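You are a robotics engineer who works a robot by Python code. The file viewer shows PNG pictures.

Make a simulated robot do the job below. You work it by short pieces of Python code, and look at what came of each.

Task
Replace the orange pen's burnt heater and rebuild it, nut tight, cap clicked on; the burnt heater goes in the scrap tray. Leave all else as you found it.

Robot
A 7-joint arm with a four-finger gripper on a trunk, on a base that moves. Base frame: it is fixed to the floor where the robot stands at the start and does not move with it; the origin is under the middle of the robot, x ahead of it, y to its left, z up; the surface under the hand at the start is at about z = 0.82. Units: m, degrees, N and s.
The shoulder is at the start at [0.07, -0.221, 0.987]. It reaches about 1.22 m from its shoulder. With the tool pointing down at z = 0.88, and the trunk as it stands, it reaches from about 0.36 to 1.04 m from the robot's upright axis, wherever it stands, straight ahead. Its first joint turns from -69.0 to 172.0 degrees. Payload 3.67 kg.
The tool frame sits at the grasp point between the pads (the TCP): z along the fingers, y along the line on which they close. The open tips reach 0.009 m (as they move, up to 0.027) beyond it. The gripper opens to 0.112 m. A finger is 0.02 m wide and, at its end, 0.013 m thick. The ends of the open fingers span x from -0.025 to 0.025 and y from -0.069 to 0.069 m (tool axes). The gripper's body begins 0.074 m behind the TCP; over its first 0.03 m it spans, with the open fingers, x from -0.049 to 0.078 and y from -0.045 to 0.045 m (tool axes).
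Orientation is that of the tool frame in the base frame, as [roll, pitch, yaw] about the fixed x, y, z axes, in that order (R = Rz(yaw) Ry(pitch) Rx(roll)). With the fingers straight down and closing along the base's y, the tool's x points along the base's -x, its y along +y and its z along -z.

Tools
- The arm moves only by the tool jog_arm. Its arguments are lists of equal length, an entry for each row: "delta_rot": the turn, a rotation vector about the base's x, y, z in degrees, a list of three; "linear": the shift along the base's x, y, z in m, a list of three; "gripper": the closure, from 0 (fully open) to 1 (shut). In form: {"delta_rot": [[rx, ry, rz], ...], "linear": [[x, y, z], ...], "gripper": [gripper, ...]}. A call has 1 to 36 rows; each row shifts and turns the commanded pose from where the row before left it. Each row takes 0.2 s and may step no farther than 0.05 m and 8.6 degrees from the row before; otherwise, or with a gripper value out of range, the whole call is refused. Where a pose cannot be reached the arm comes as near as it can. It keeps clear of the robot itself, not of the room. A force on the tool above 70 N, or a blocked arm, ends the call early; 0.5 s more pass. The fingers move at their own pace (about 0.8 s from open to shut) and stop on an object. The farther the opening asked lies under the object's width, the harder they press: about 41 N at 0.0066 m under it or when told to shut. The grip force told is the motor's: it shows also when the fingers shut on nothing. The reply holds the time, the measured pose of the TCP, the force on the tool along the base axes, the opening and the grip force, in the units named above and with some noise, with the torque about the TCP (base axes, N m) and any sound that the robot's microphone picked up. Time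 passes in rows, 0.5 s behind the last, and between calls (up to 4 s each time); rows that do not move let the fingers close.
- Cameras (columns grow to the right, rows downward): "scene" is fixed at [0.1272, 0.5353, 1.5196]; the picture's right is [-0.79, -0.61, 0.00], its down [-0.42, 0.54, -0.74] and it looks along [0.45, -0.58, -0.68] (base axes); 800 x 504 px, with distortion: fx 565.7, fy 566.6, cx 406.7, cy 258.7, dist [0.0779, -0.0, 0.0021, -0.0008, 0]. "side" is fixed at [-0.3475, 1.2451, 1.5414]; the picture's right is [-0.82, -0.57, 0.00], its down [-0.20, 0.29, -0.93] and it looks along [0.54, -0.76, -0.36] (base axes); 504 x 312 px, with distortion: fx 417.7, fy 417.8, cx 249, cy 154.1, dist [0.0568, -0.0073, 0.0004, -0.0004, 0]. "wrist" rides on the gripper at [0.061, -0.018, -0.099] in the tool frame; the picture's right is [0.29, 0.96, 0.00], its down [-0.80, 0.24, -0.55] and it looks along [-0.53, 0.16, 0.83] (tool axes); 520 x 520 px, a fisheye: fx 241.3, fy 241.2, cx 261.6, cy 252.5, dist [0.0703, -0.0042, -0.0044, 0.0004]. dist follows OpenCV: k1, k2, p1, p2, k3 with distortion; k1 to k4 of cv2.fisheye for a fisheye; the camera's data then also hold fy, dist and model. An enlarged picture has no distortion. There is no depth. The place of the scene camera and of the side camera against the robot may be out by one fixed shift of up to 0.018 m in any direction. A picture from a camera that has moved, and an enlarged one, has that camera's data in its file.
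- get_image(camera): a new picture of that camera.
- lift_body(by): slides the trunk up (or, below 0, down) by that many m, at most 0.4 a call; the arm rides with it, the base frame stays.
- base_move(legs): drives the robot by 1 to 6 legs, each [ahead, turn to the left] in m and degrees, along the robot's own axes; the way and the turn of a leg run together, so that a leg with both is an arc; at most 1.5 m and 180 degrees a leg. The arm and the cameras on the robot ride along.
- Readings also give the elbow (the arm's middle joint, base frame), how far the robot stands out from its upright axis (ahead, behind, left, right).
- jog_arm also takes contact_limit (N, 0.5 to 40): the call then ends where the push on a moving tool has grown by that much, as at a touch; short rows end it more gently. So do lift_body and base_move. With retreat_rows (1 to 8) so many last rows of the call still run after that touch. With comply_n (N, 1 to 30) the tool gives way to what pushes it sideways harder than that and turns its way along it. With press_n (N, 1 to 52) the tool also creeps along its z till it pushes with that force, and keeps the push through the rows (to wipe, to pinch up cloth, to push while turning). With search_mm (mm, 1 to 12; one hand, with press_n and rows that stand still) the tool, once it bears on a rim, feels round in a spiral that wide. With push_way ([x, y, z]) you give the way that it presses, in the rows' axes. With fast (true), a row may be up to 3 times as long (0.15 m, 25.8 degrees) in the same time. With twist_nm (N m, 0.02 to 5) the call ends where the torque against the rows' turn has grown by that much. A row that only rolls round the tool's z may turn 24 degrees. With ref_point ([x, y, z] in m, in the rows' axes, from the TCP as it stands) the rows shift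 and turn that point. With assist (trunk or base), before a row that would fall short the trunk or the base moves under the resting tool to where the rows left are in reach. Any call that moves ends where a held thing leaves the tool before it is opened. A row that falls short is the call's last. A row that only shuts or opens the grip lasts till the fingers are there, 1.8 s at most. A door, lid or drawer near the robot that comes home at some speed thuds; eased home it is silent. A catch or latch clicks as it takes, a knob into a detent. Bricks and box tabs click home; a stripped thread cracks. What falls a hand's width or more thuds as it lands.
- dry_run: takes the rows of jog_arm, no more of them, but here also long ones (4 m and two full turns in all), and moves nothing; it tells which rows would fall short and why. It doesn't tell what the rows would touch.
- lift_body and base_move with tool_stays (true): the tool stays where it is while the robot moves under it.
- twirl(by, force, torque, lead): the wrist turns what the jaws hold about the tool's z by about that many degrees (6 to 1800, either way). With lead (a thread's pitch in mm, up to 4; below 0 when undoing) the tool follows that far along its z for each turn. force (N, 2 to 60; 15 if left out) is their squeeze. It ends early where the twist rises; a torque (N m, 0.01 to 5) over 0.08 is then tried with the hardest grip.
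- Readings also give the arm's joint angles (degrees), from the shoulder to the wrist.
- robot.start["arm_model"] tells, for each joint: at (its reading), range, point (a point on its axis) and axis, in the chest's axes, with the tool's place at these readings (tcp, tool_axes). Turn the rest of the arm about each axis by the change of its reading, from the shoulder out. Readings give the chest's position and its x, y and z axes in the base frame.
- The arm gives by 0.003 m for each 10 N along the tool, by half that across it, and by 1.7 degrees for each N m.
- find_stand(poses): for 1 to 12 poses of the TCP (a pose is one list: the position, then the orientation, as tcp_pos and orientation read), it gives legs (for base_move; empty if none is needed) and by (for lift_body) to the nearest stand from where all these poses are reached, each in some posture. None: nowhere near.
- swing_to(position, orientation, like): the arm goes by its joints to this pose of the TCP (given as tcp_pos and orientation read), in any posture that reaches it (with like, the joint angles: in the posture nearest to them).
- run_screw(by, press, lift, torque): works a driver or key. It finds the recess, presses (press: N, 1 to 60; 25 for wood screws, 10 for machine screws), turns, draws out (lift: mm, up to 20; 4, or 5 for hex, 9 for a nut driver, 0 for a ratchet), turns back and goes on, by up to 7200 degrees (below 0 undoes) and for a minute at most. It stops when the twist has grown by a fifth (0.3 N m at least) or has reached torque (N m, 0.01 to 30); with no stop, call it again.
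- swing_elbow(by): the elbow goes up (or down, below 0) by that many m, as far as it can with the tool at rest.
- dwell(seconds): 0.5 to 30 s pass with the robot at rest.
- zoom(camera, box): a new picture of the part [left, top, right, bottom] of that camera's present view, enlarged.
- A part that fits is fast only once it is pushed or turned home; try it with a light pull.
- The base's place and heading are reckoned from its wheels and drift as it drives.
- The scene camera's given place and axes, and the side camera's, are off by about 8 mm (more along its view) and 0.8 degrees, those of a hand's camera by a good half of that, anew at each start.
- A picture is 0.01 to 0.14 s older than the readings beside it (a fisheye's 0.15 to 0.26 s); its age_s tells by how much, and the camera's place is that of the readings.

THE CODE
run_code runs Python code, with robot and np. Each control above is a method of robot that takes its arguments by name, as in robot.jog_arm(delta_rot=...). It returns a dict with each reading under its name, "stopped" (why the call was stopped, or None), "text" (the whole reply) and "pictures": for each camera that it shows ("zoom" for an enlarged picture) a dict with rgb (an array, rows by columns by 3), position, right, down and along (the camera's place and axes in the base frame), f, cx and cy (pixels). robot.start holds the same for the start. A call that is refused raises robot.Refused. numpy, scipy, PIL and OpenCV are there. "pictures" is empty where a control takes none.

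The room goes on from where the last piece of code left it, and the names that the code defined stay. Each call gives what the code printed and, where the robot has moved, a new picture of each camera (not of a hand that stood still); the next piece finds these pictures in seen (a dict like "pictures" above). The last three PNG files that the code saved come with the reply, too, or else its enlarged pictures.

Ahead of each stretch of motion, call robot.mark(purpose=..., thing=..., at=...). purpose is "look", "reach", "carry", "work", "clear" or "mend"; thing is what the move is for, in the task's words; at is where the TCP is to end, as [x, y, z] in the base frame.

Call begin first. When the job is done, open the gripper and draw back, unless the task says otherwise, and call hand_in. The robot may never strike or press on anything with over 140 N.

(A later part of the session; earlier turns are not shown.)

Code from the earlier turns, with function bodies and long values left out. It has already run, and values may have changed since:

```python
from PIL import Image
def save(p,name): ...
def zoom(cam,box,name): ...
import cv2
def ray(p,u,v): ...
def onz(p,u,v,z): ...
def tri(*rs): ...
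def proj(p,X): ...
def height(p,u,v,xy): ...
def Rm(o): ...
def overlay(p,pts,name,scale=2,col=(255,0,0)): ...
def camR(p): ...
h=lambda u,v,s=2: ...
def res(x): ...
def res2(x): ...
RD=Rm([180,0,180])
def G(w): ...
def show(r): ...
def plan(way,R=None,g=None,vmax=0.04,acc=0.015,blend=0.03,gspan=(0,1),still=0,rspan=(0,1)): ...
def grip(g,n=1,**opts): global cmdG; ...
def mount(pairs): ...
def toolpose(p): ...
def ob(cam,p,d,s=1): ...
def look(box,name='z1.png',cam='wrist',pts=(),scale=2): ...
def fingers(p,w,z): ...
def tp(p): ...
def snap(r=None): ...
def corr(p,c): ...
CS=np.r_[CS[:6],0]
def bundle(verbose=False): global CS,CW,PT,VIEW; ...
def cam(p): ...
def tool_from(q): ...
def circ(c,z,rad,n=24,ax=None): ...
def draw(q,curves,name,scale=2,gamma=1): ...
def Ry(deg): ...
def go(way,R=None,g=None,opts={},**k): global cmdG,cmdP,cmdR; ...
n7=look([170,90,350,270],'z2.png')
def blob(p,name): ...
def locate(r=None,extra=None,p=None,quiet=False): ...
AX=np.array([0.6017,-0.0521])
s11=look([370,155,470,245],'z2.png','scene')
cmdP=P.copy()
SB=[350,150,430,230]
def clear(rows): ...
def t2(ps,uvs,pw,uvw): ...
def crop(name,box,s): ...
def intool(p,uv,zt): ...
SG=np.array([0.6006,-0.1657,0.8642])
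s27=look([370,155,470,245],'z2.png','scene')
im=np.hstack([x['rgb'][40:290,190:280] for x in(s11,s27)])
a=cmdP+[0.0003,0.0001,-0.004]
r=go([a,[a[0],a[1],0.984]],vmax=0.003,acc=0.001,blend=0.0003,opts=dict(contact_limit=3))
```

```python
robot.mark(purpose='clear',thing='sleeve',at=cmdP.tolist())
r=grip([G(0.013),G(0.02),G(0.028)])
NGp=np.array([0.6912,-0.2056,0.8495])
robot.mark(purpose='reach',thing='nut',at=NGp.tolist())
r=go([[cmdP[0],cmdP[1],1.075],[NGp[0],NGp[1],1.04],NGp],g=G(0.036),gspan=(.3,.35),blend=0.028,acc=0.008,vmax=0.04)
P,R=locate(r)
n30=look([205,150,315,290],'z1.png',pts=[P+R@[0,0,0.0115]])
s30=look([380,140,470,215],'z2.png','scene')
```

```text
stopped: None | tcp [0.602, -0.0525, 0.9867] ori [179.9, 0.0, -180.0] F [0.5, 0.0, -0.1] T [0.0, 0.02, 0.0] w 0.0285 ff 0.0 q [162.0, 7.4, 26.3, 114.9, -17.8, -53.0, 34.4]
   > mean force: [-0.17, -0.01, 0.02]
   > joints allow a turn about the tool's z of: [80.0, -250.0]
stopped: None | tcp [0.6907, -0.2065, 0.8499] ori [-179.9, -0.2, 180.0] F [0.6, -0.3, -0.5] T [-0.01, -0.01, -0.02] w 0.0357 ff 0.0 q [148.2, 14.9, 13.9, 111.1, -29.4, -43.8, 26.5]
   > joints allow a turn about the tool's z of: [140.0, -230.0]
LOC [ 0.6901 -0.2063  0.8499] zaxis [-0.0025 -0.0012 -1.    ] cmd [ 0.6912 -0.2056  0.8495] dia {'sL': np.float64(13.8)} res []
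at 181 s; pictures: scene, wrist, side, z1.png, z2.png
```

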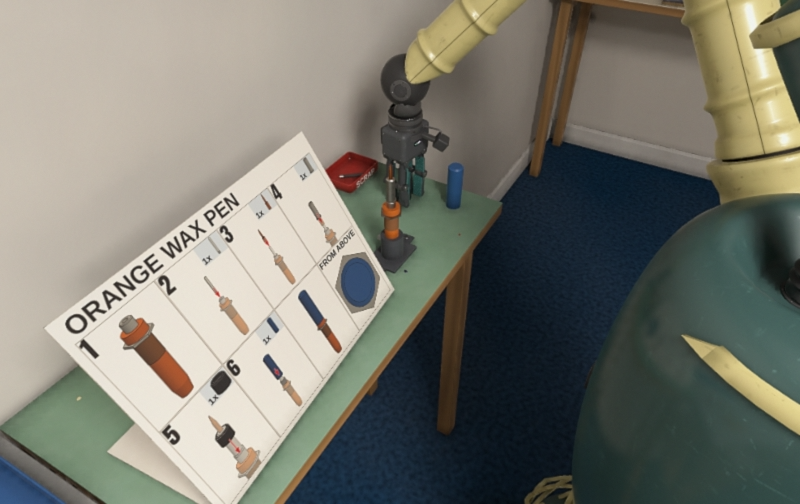

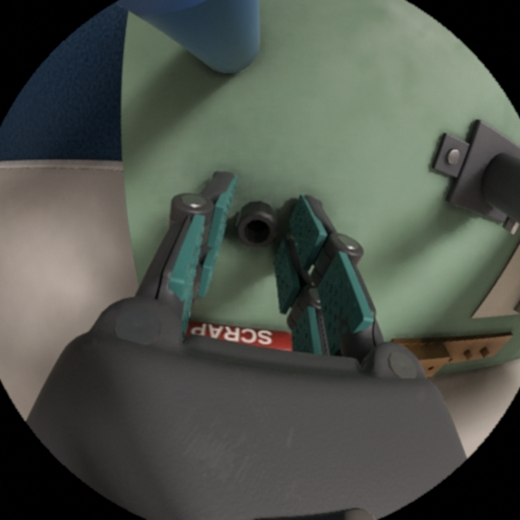

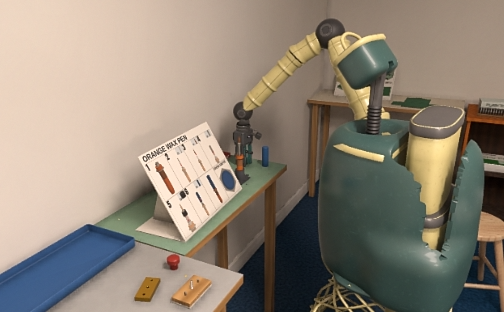

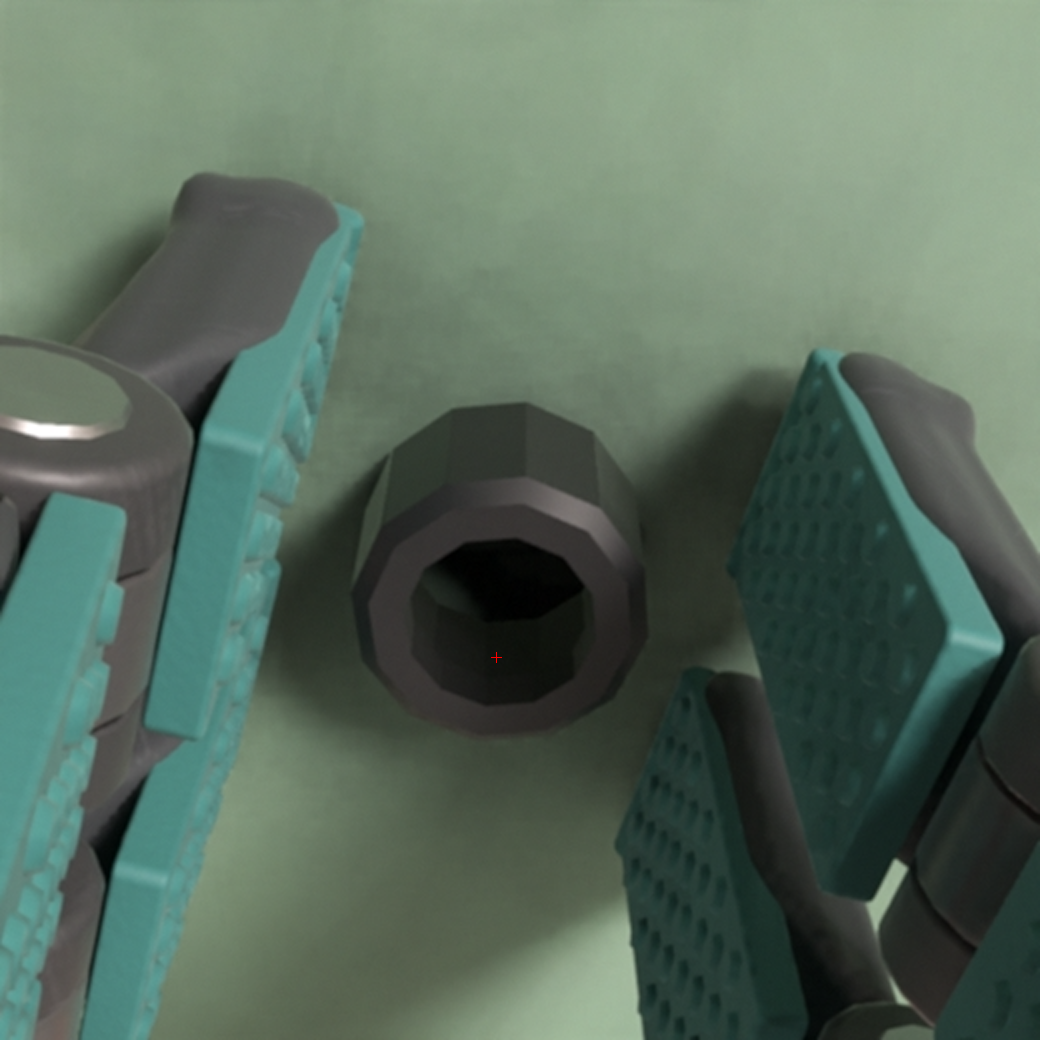

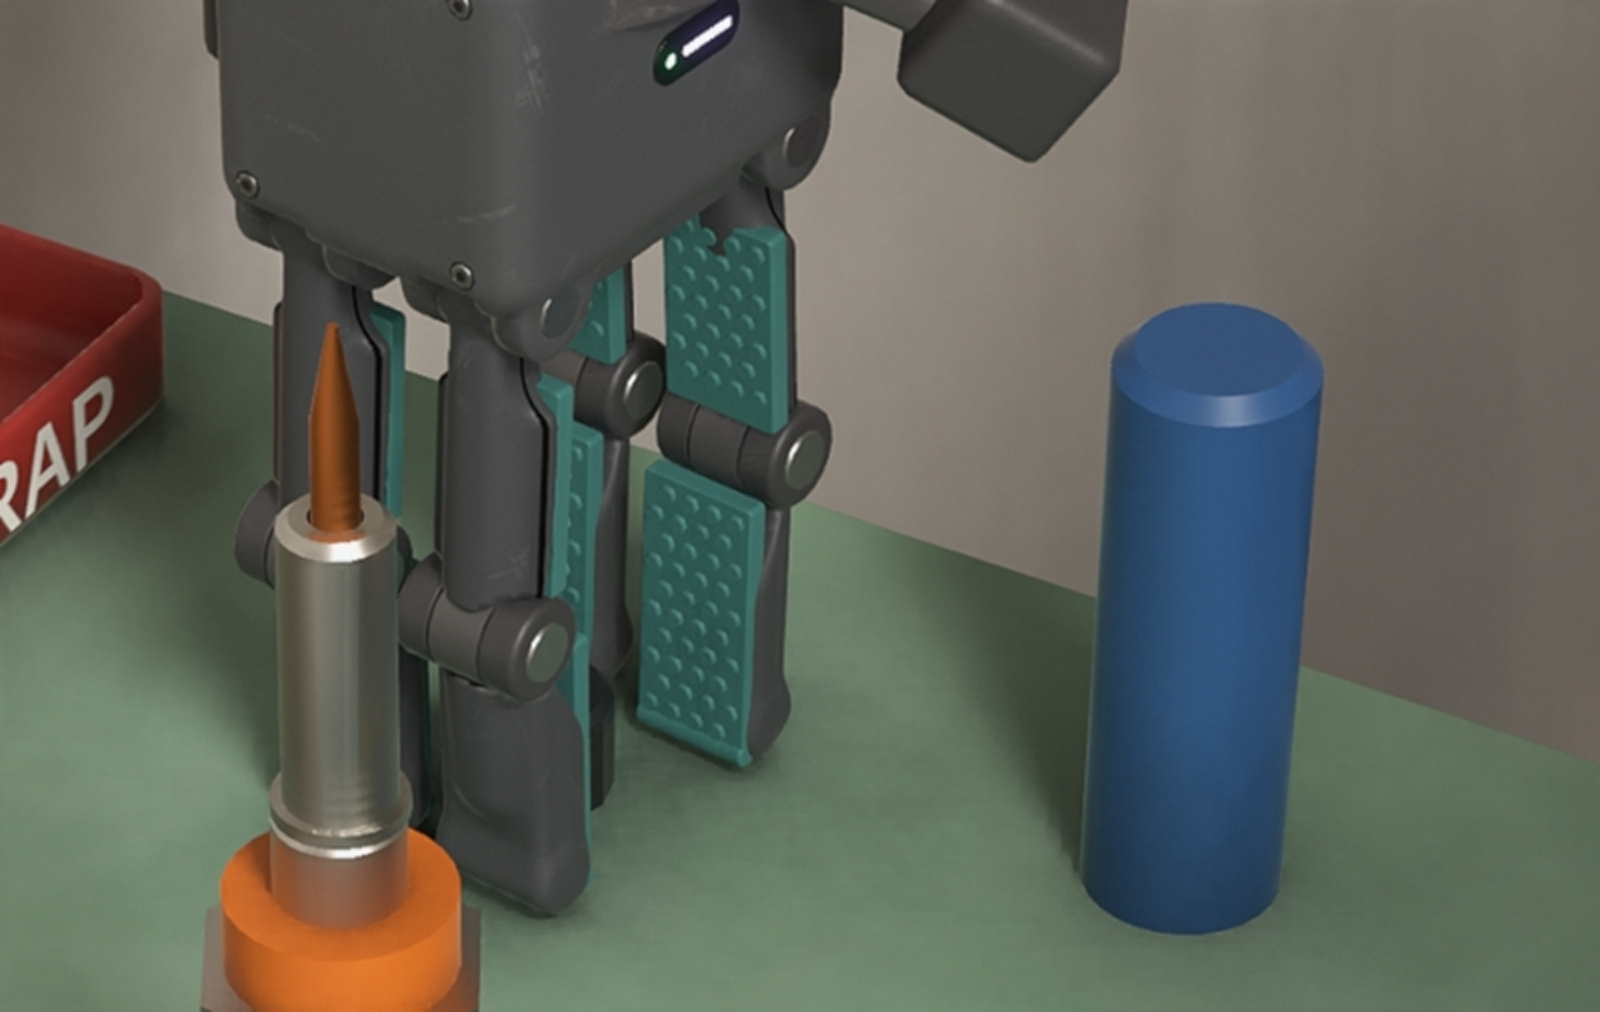

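```python
a=intool(n30,(503,622),0.0125); b=intool(n7,(509,838),0.0115); print(a,b)
dd=np.clip(RD@np.r_[a[:2]-b[:2],0],-.003,.003); print(dd)
robot.mark(purpose='reach',thing='nut',at=(cmdP+dd).tolist())
r=go([cmdP+dd+[0,0,-0.0005]],g=G(0.028))
r=grip([G(0.022),G(0.016),G(0.016)])
nut_hold=look([205,150,315,290],'z3.png')
if 0.020<r['gripper_width']<0.0235:
    NO=np.array([0.6022,-0.0521,1.024])
    robot.mark(purpose='carry',thing='nut',at=NO.tolist())
    r=go([[cmdP[0],cmdP[1],1.07],[NO[0],NO[1],1.09],NO],blend=0.03,acc=0.008,vmax=0.04)
    P,R=locate(r)
    s31=look(SB,'z2.png','scene')
    n31=look([205,150,315,290],'z1.png')
```

```text
[ 0.002  -0.0005  0.0125] [ 0.0034 -0.0009  0.0115]
[0.0013 0.0004 0.    ]
stopped: None | tcp [0.6933, -0.2044, 0.8495] ori [-180.0, -0.2, 180.0] F [0.7, 0.5, -0.2] T [0.03, 0.02, -0.03] w 0.0275 ff 0.0 q [148.0, 14.9, 13.9, 110.8, -29.3, -43.9, 26.5]
   > joints allow a turn about the tool's z of: [140.0, -230.0]
stopped: None | tcp [0.693, -0.2042, 0.8493] ori [-180.0, -0.2, 180.0] F [0.0, -0.6, 0.0] T [-0.04, 0.0, 0.02] w 0.0223 ff 37.3 q [148.0, 14.9, 13.9, 110.9, -29.3, -43.8, 26.5]
   > mean force: [-0.17, 0.0, 0.34]
   > joints allow a turn about the tool's z of: [140.0, -230.0]
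stopped: None | tcp [0.6011, -0.0523, 1.0227] ori [-180.0, -0.2, 180.0] F [0.4, 0.3, 0.0] T [-0.02, 0.03, 0.0] w 0.0223 ff 36.7 q [164.0, 7.9, 26.8, 112.8, -16.6, -57.3, 33.5]
   > joints allow a turn about the tool's z of: [160.0, -250.0]
LOC [ 0.6016 -0.0522  1.0235] zaxis [-0.0008  0.0006 -1.    ] cmd [ 0.6022 -0.0521  1.024 ] dia {'sL': np.float64(10.3), 'sR': np.float64(9.7), 'speck': np.float64(7.6), 'red': np.float64(6.9)} res [-1.2  0.5 -0.1  1.1  1.6 -0.8 -0.2 -0.6]
at 186 s; pictures: scene, wrist, side, z3.png, z2.png, z1.png
```

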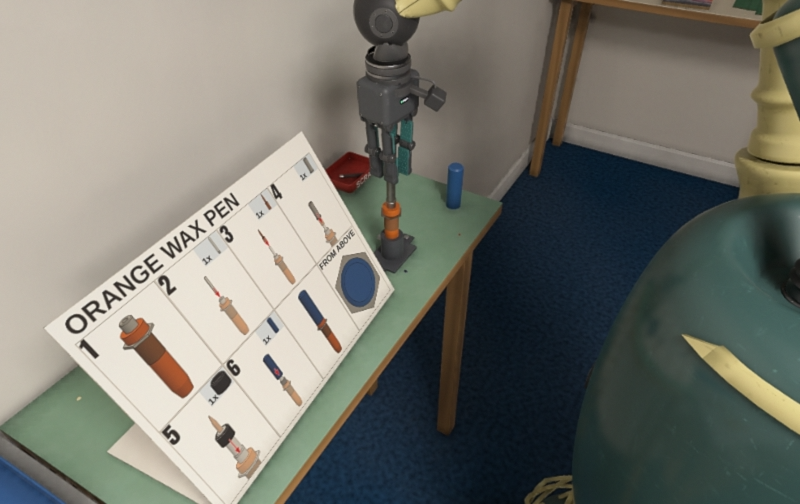

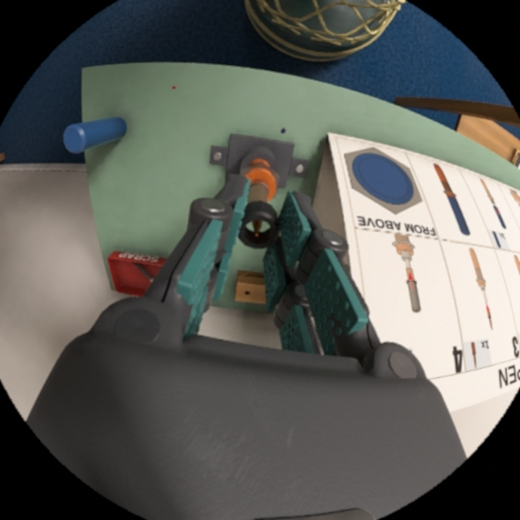

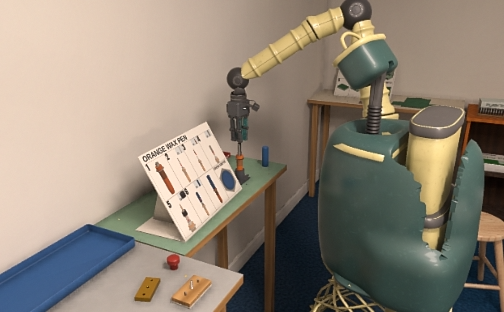

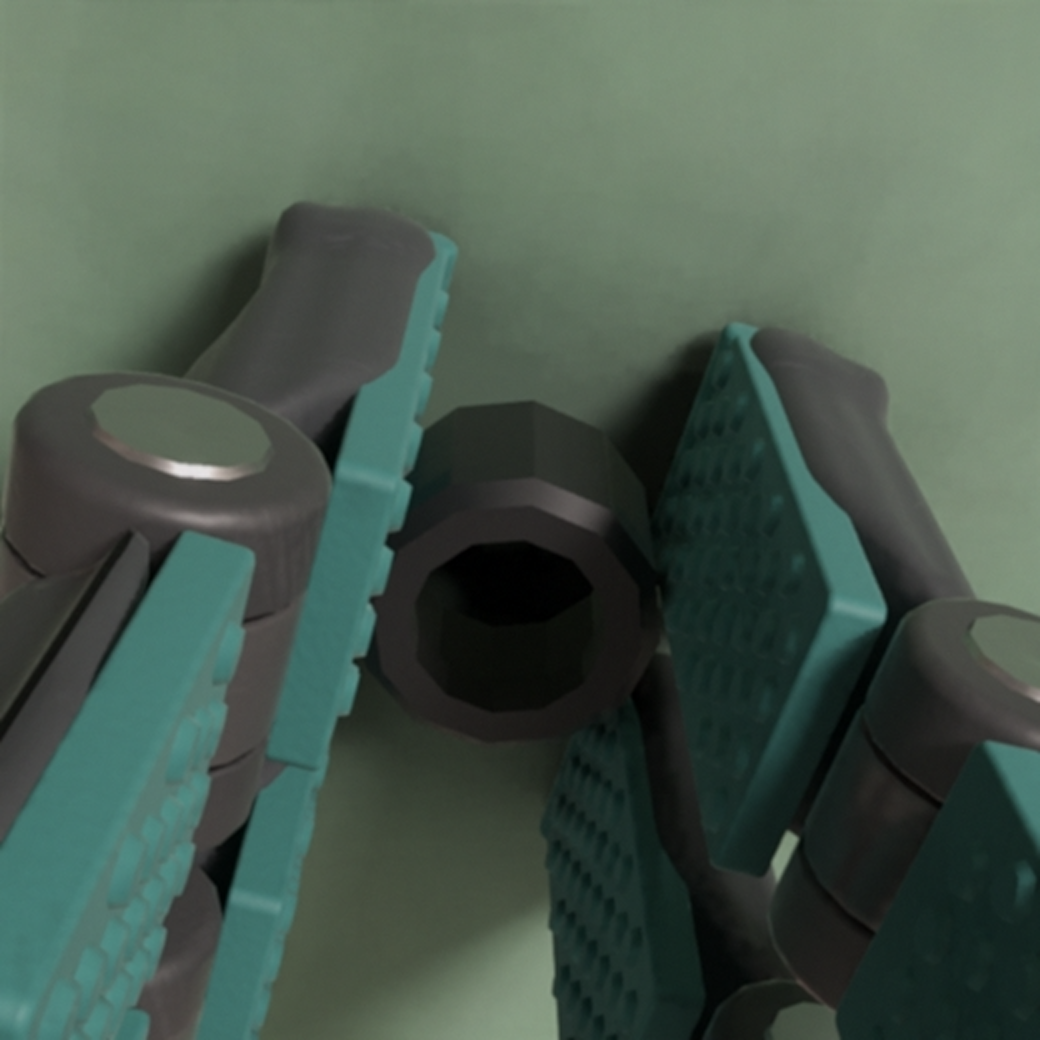

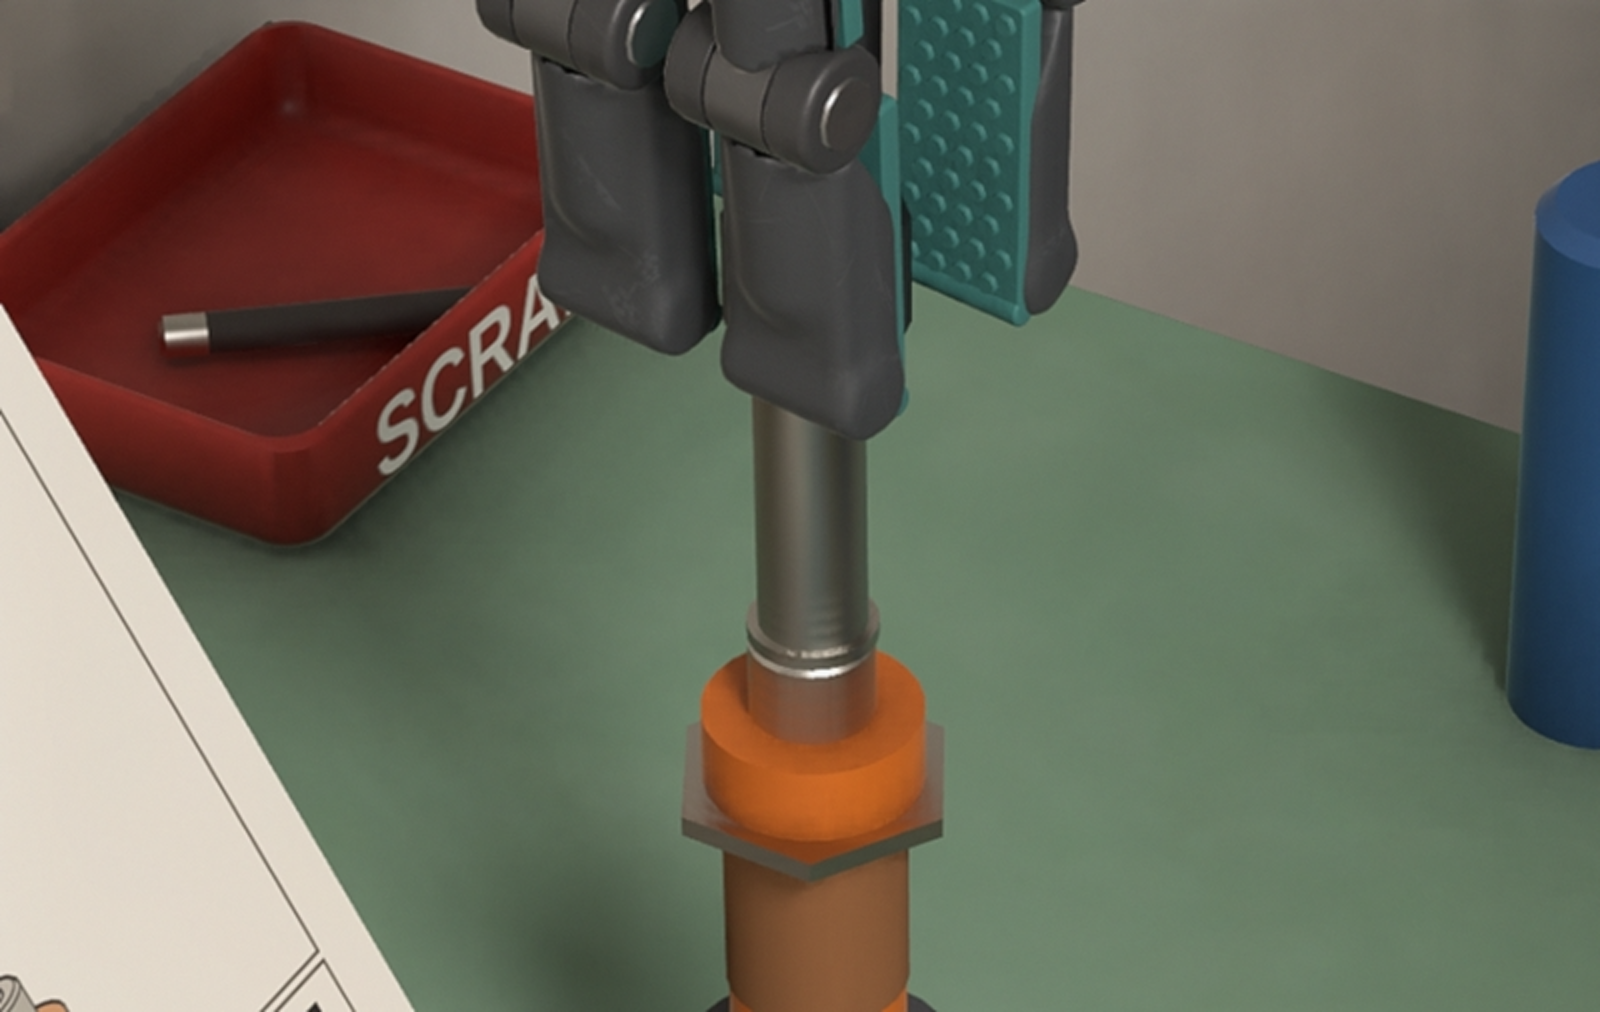

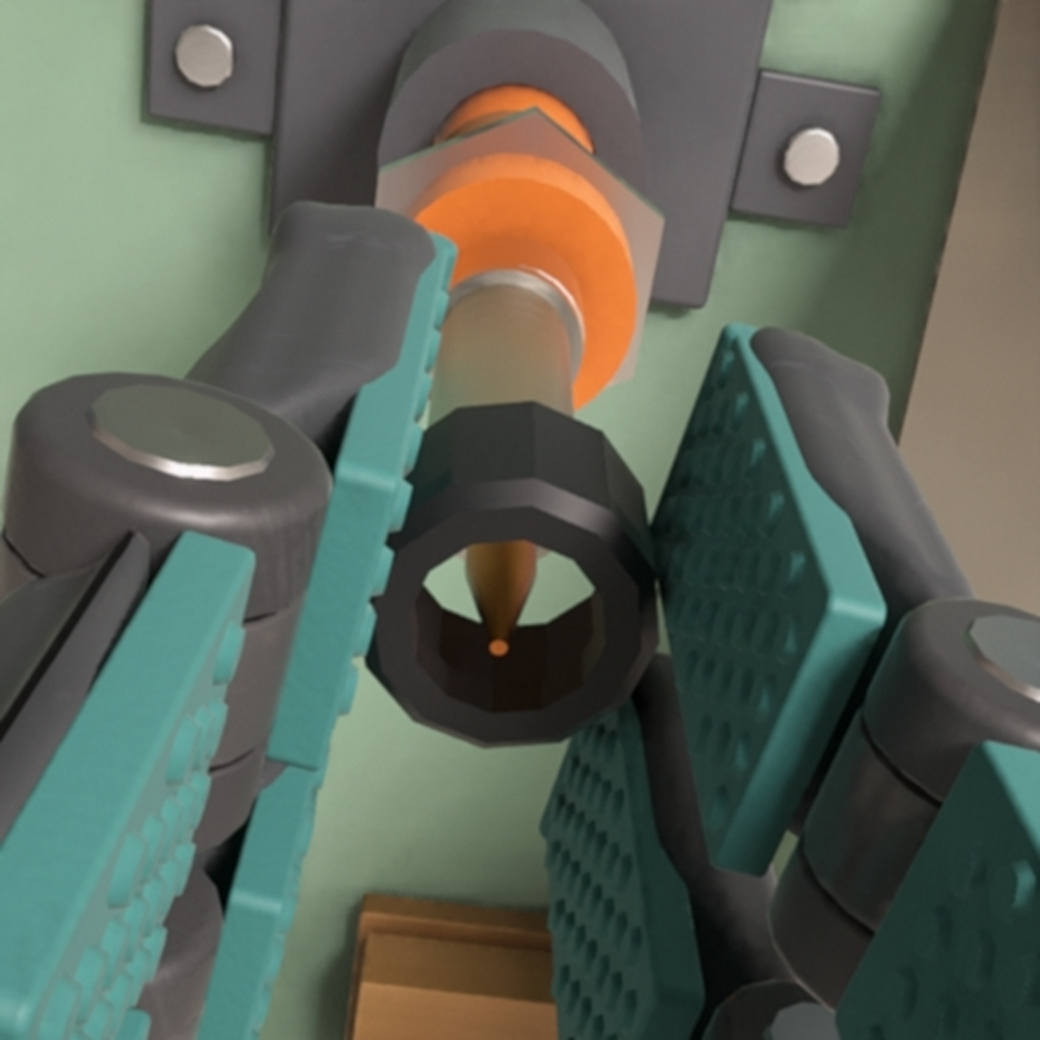

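```python
T=intool(n31,(498,647),P[2]-1.0124); print('tip in tool',T)
for zt in(0.0105,0.0115,0.0125,0.0135): print(zt,intool(n31,(510,627),zt), np.linalg.norm(intool(n31,(366,662),zt+.0018)-intool(n31,(655,565),zt+.0018)))
def nutmodel(P,R,cx,cy,zt,ang):
    t=np.radians(ang+np.arange(12)*30)
    return [[P+R@[cx+rad*np.cos(a),cy+rad*np.sin(a),z] for a in t] for rad,z in[(.012,zt+.0018),(.012,zt+.018),(.0077,zt)]]
m=nutmodel(P,R,.0017,0,.0120,15)
draw(cam(n31),m,'z1.png',gamma=.5);crop('z1.png',(330,380,700,780),3)
draw(corr(s31,CS),m+[circ(AX,.9428,.0083),circ(AX,.97,.00725)],'z2.png',gamma=.6);crop('z2.png',(680,150,960,700),2)
```

```text
tip in tool [ 0.0006 -0.0004  0.0111]
0.0105 [ 0.0028 -0.0001  0.0105] 0.02351919974611837
0.0115 [0.0023 0.     0.0115] 0.023724870499245897
0.0125 [0.0018 0.0002 0.0125] 0.023930541252373438
0.0135 [0.0013 0.0003 0.0135] 0.02413621200550096
at 186 s; pictures: z1.png, z2.png
```

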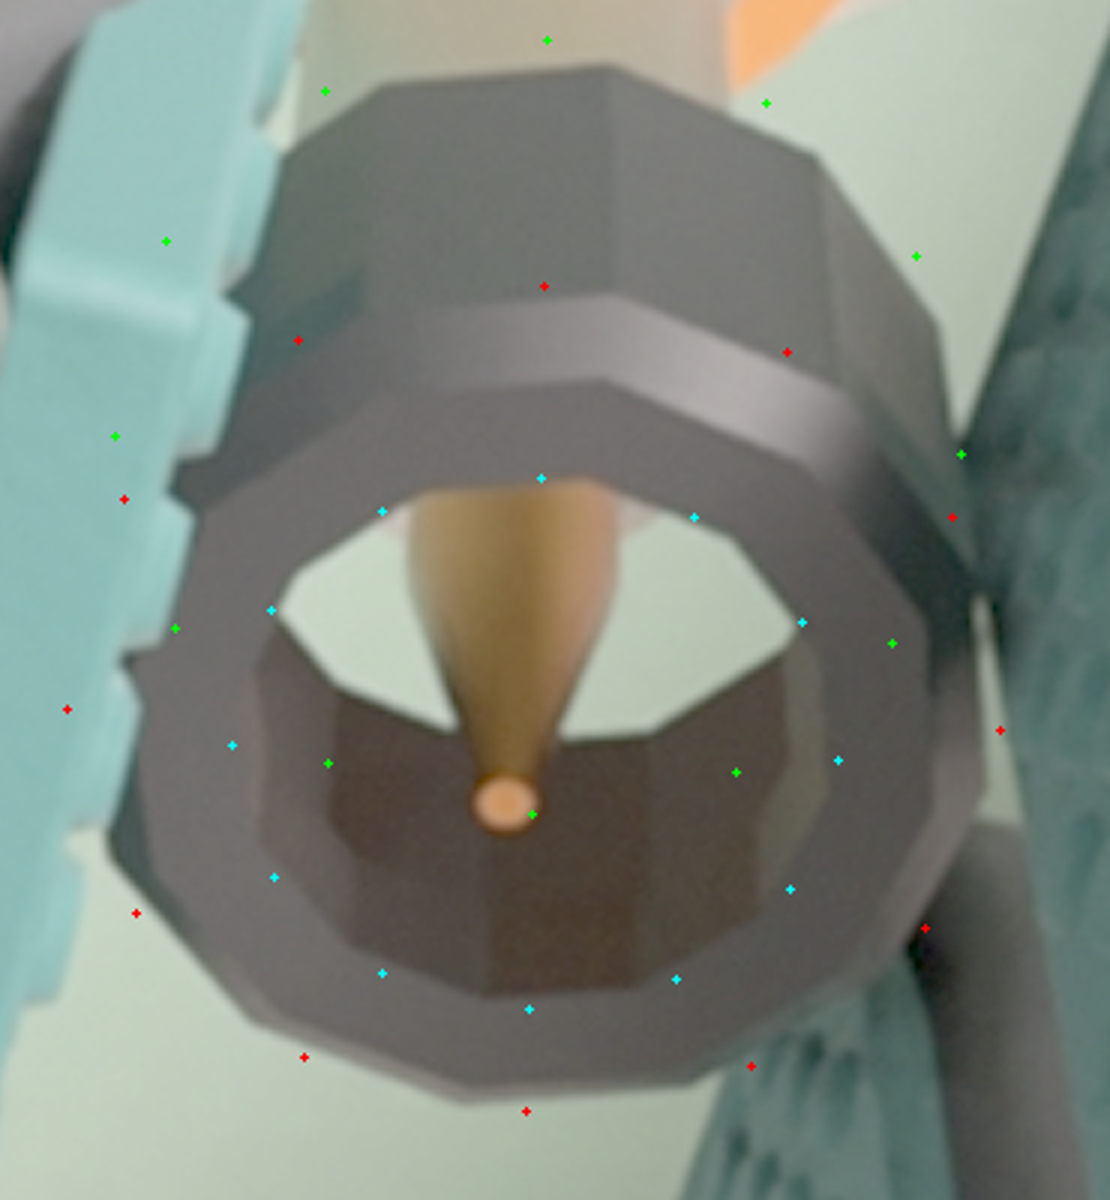

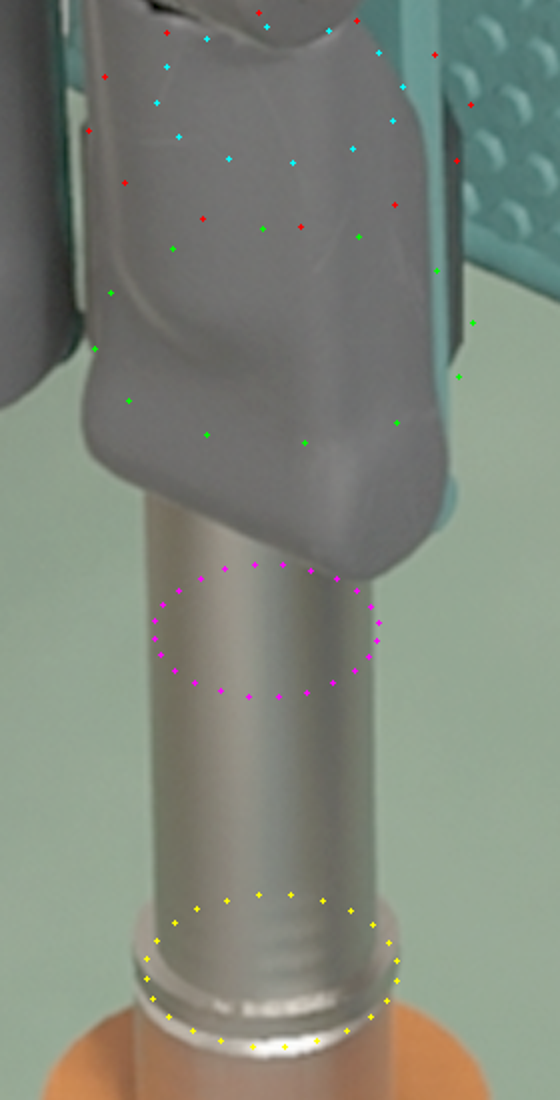

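```python
robot.mark(purpose='carry',thing='nut',at=[0.6034,-0.0522,0.966])
a=cmdP+[0.0014,-0.0001,-0.004]
r=go([a,[a[0],a[1],0.962]],vmax=0.003,acc=0.001,blend=0.0005,opts=dict(contact_limit=3))
P,R=locate(r)
s32=look(SB,'z2.png','scene')
n32=look([205,150,315,290],'z1.png')
```

```text
stopped: stopped in row 22: the force on the tool changed by as much as was asked; the commanded pose now lies on the row's line, as far along as the tool got | tcp [0.6033, -0.0523, 0.9674] ori [179.9, -0.3, -180.0] F [-0.1, 1.6, 0.3] T [0.08, -0.03, -0.02] w 0.0214 ff 23.8 q [160.8, 6.3, 25.5, 115.7, -17.4, -50.8, 33.9]
   > joints allow a turn about the tool's z of: [80.0, -250.0]
   > stopped in row 22: the force on the tool changed by as much as was asked; the commanded pose now lies on the row's line, as far along as the tool got
LOC [ 0.603  -0.0522  0.9666] zaxis [-0.0028  0.0022 -1.    ] cmd [ 0.6036 -0.0522  0.9668] dia {'sL': np.float64(10.1), 'sR': np.float64(9.5), 'speck': np.float64(7.6), 'red': np.float64(7.4)} res [-0.   0.1 -1.5  0.1  0.8 -0.4  0.9  0.5]
at 191 s; pictures: scene, wrist, side, z2.png, z1.png
```

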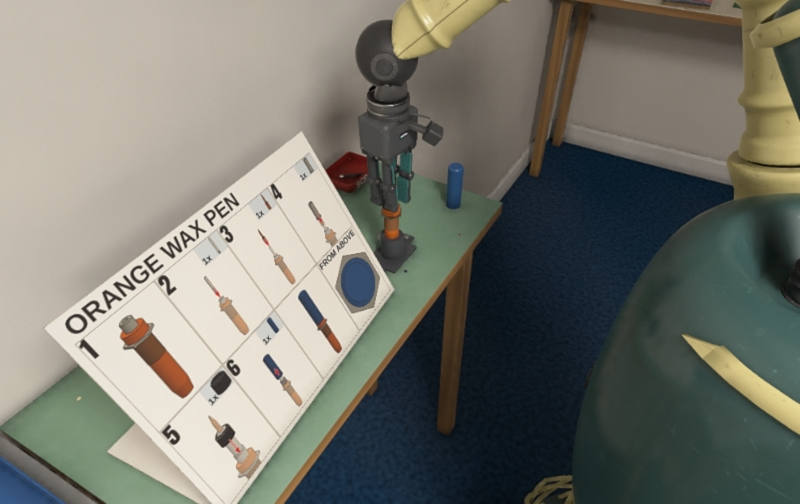

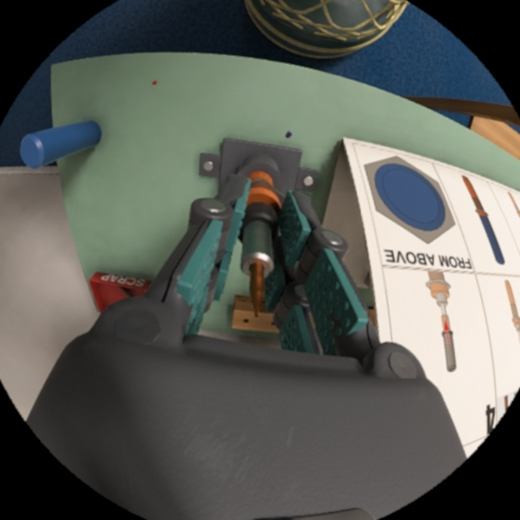

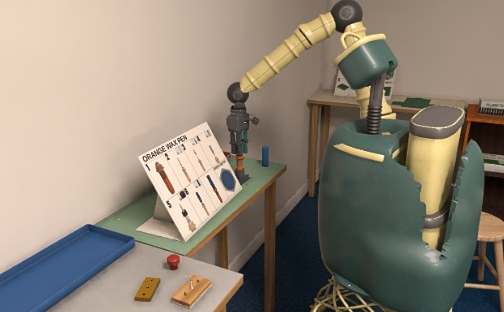

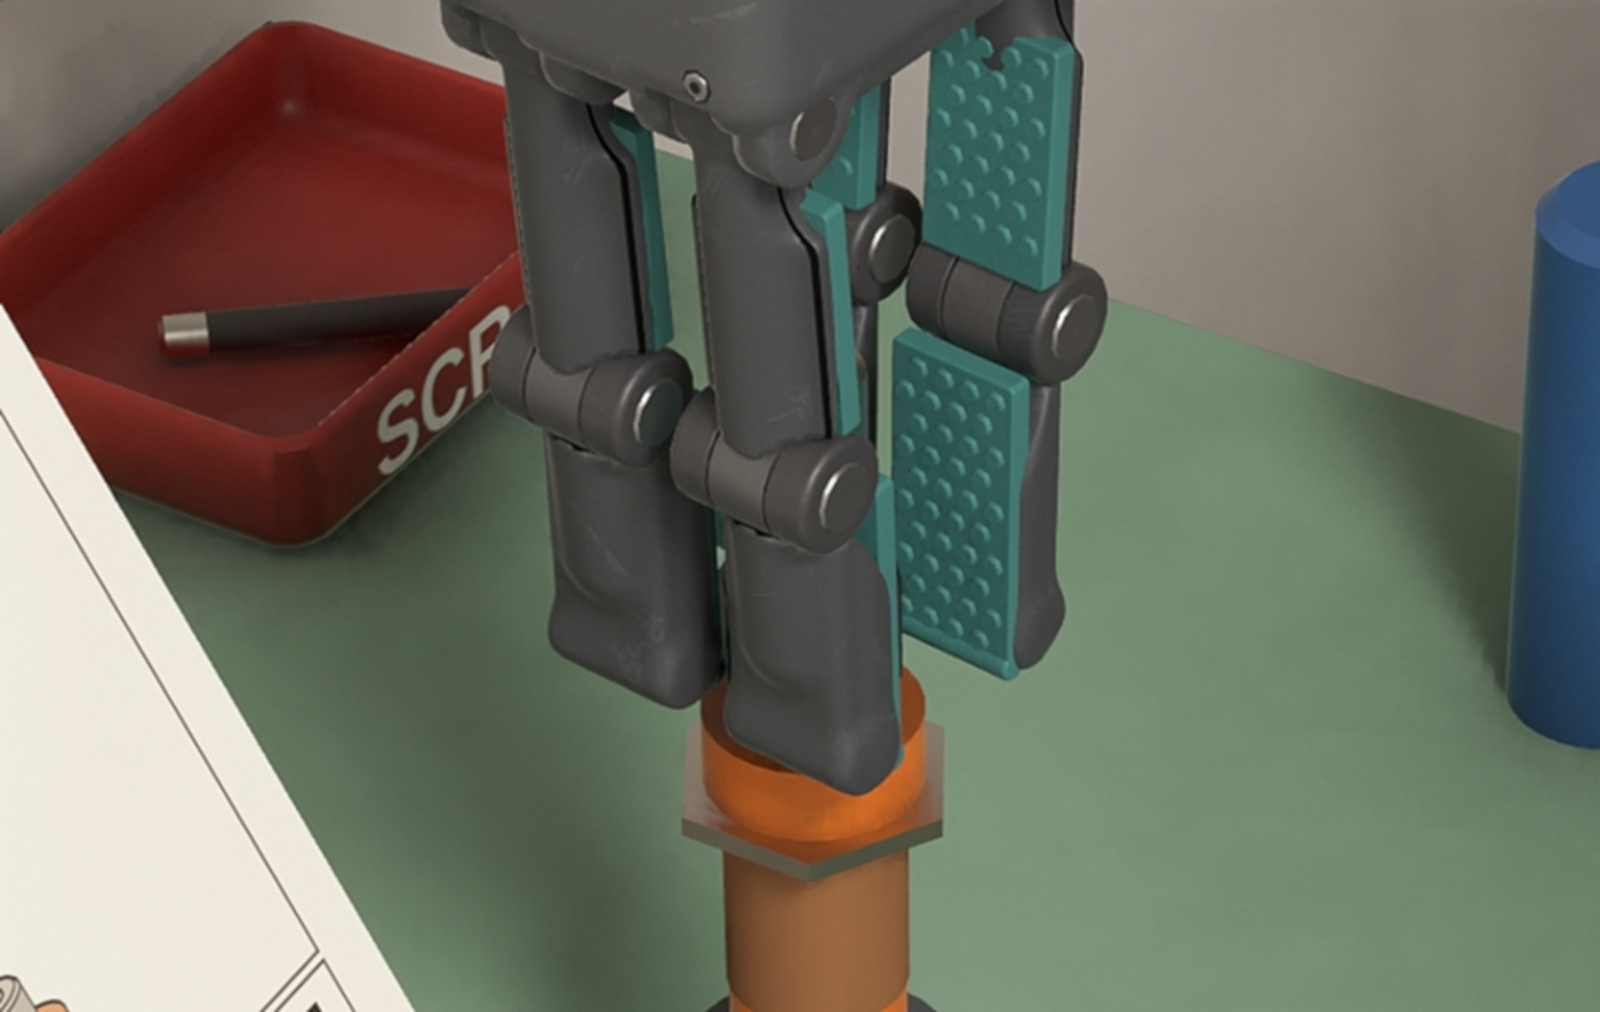

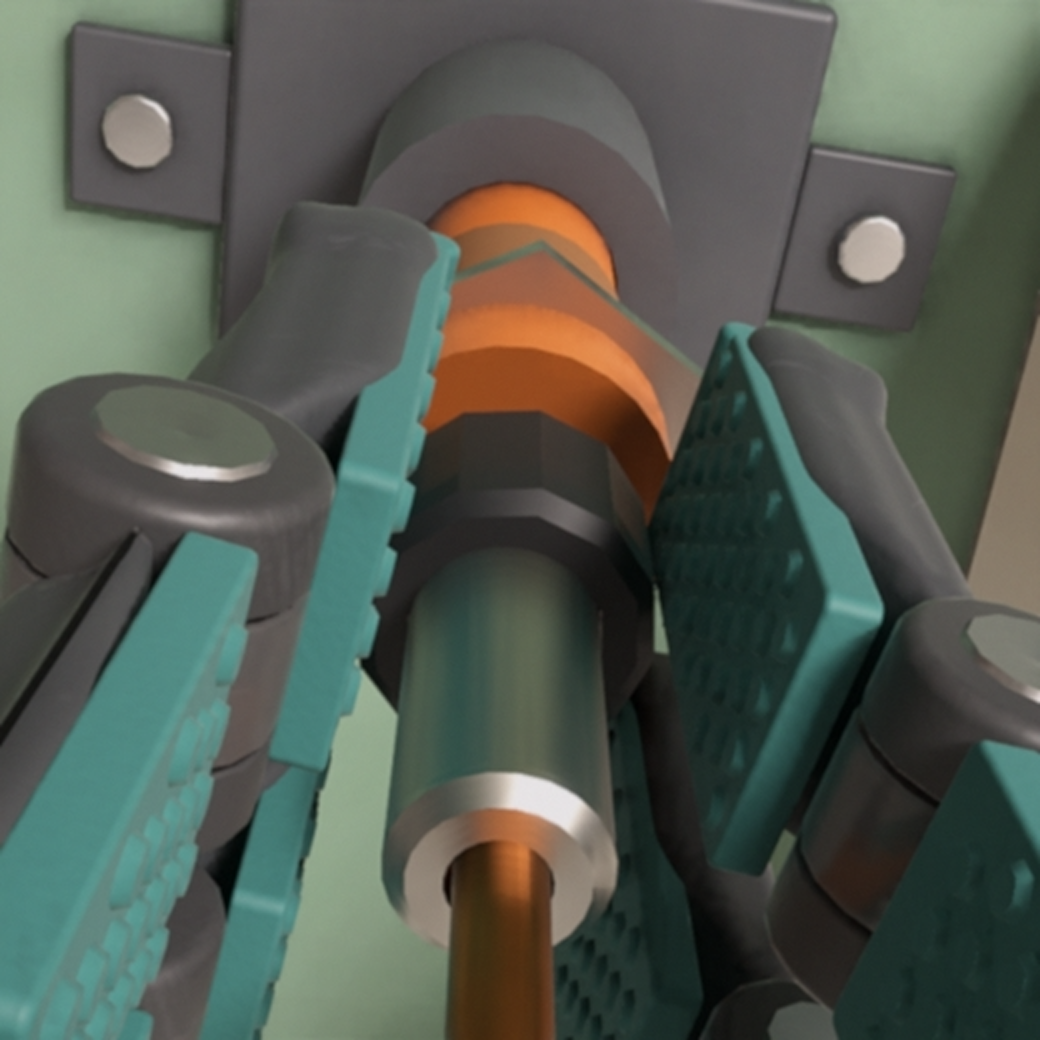

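```python
robot.mark(purpose='work',thing='nut',at=[*AX,0.962])
r=go([cmdP+[-0.0012,0.0001,-0.0005]],g=G(0.026),gspan=(0,.1))
P,R=locate(r)
r=robot.twirl(by=1800,force=22,torque=0.5,lead=1.0); show(r)
P,R=locate(r)
s33=look(SB,'z2.png','scene')
n33=look([205,150,315,290],'z1.png')
```

```text
stopped: None | tcp [0.6028, -0.0519, 0.9671] ori [179.9, -0.3, -180.0] F [0.5, -0.6, 0.7] T [-0.01, -0.02, 0.02] w 0.0256 ff 0.0 q [160.8, 6.2, 25.5, 115.7, -17.4, -50.7, 33.9]
   > joints allow a turn about the tool's z of: [80.0, -250.0]
LOC [ 0.6024 -0.0516  0.9663] zaxis [-0.003   0.0025 -1.    ] cmd [ 0.6024 -0.0521  0.9663] dia {'sL': np.float64(10.1), 'sR': np.float64(9.5), 'speck': np.float64(7.6), 'red': np.float64(7.4)} res [ 0.1  0.2 -1.3  0.2  0.8 -0.6  1.   0.4]
stopped: None | tcp [0.6017, -0.0514, 0.9619] ori [-179.5, -0.7, 118.1] F [-0.6, 0.1, -0.5] T [-0.03, 0.01, 0.01] w 0.0331 ff 0.0 q [166.7, -12.8, 11.4, 115.8, 13.2, -49.8, 67.3]
   > mean force: [0.38, -0.58, -0.72]
   > fingers rolled: 1320.0
   > strokes: 8
LOC [ 0.6021 -0.0519  0.9612] zaxis [-0.0125  0.0049 -0.9999] cmd [ 0.6024 -0.0521  0.9663] dia {'sL': np.float64(9.8), 'sR': np.float64(10.8), 'speck': np.float64(7.7), 'red': np.float64(5.0)} res [-9.5 -5.7  0.3  3.2  0.5  0.5  0.6 -0.5]
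at 252 s; pictures: scene, wrist, side, z2.png, z1.png
```

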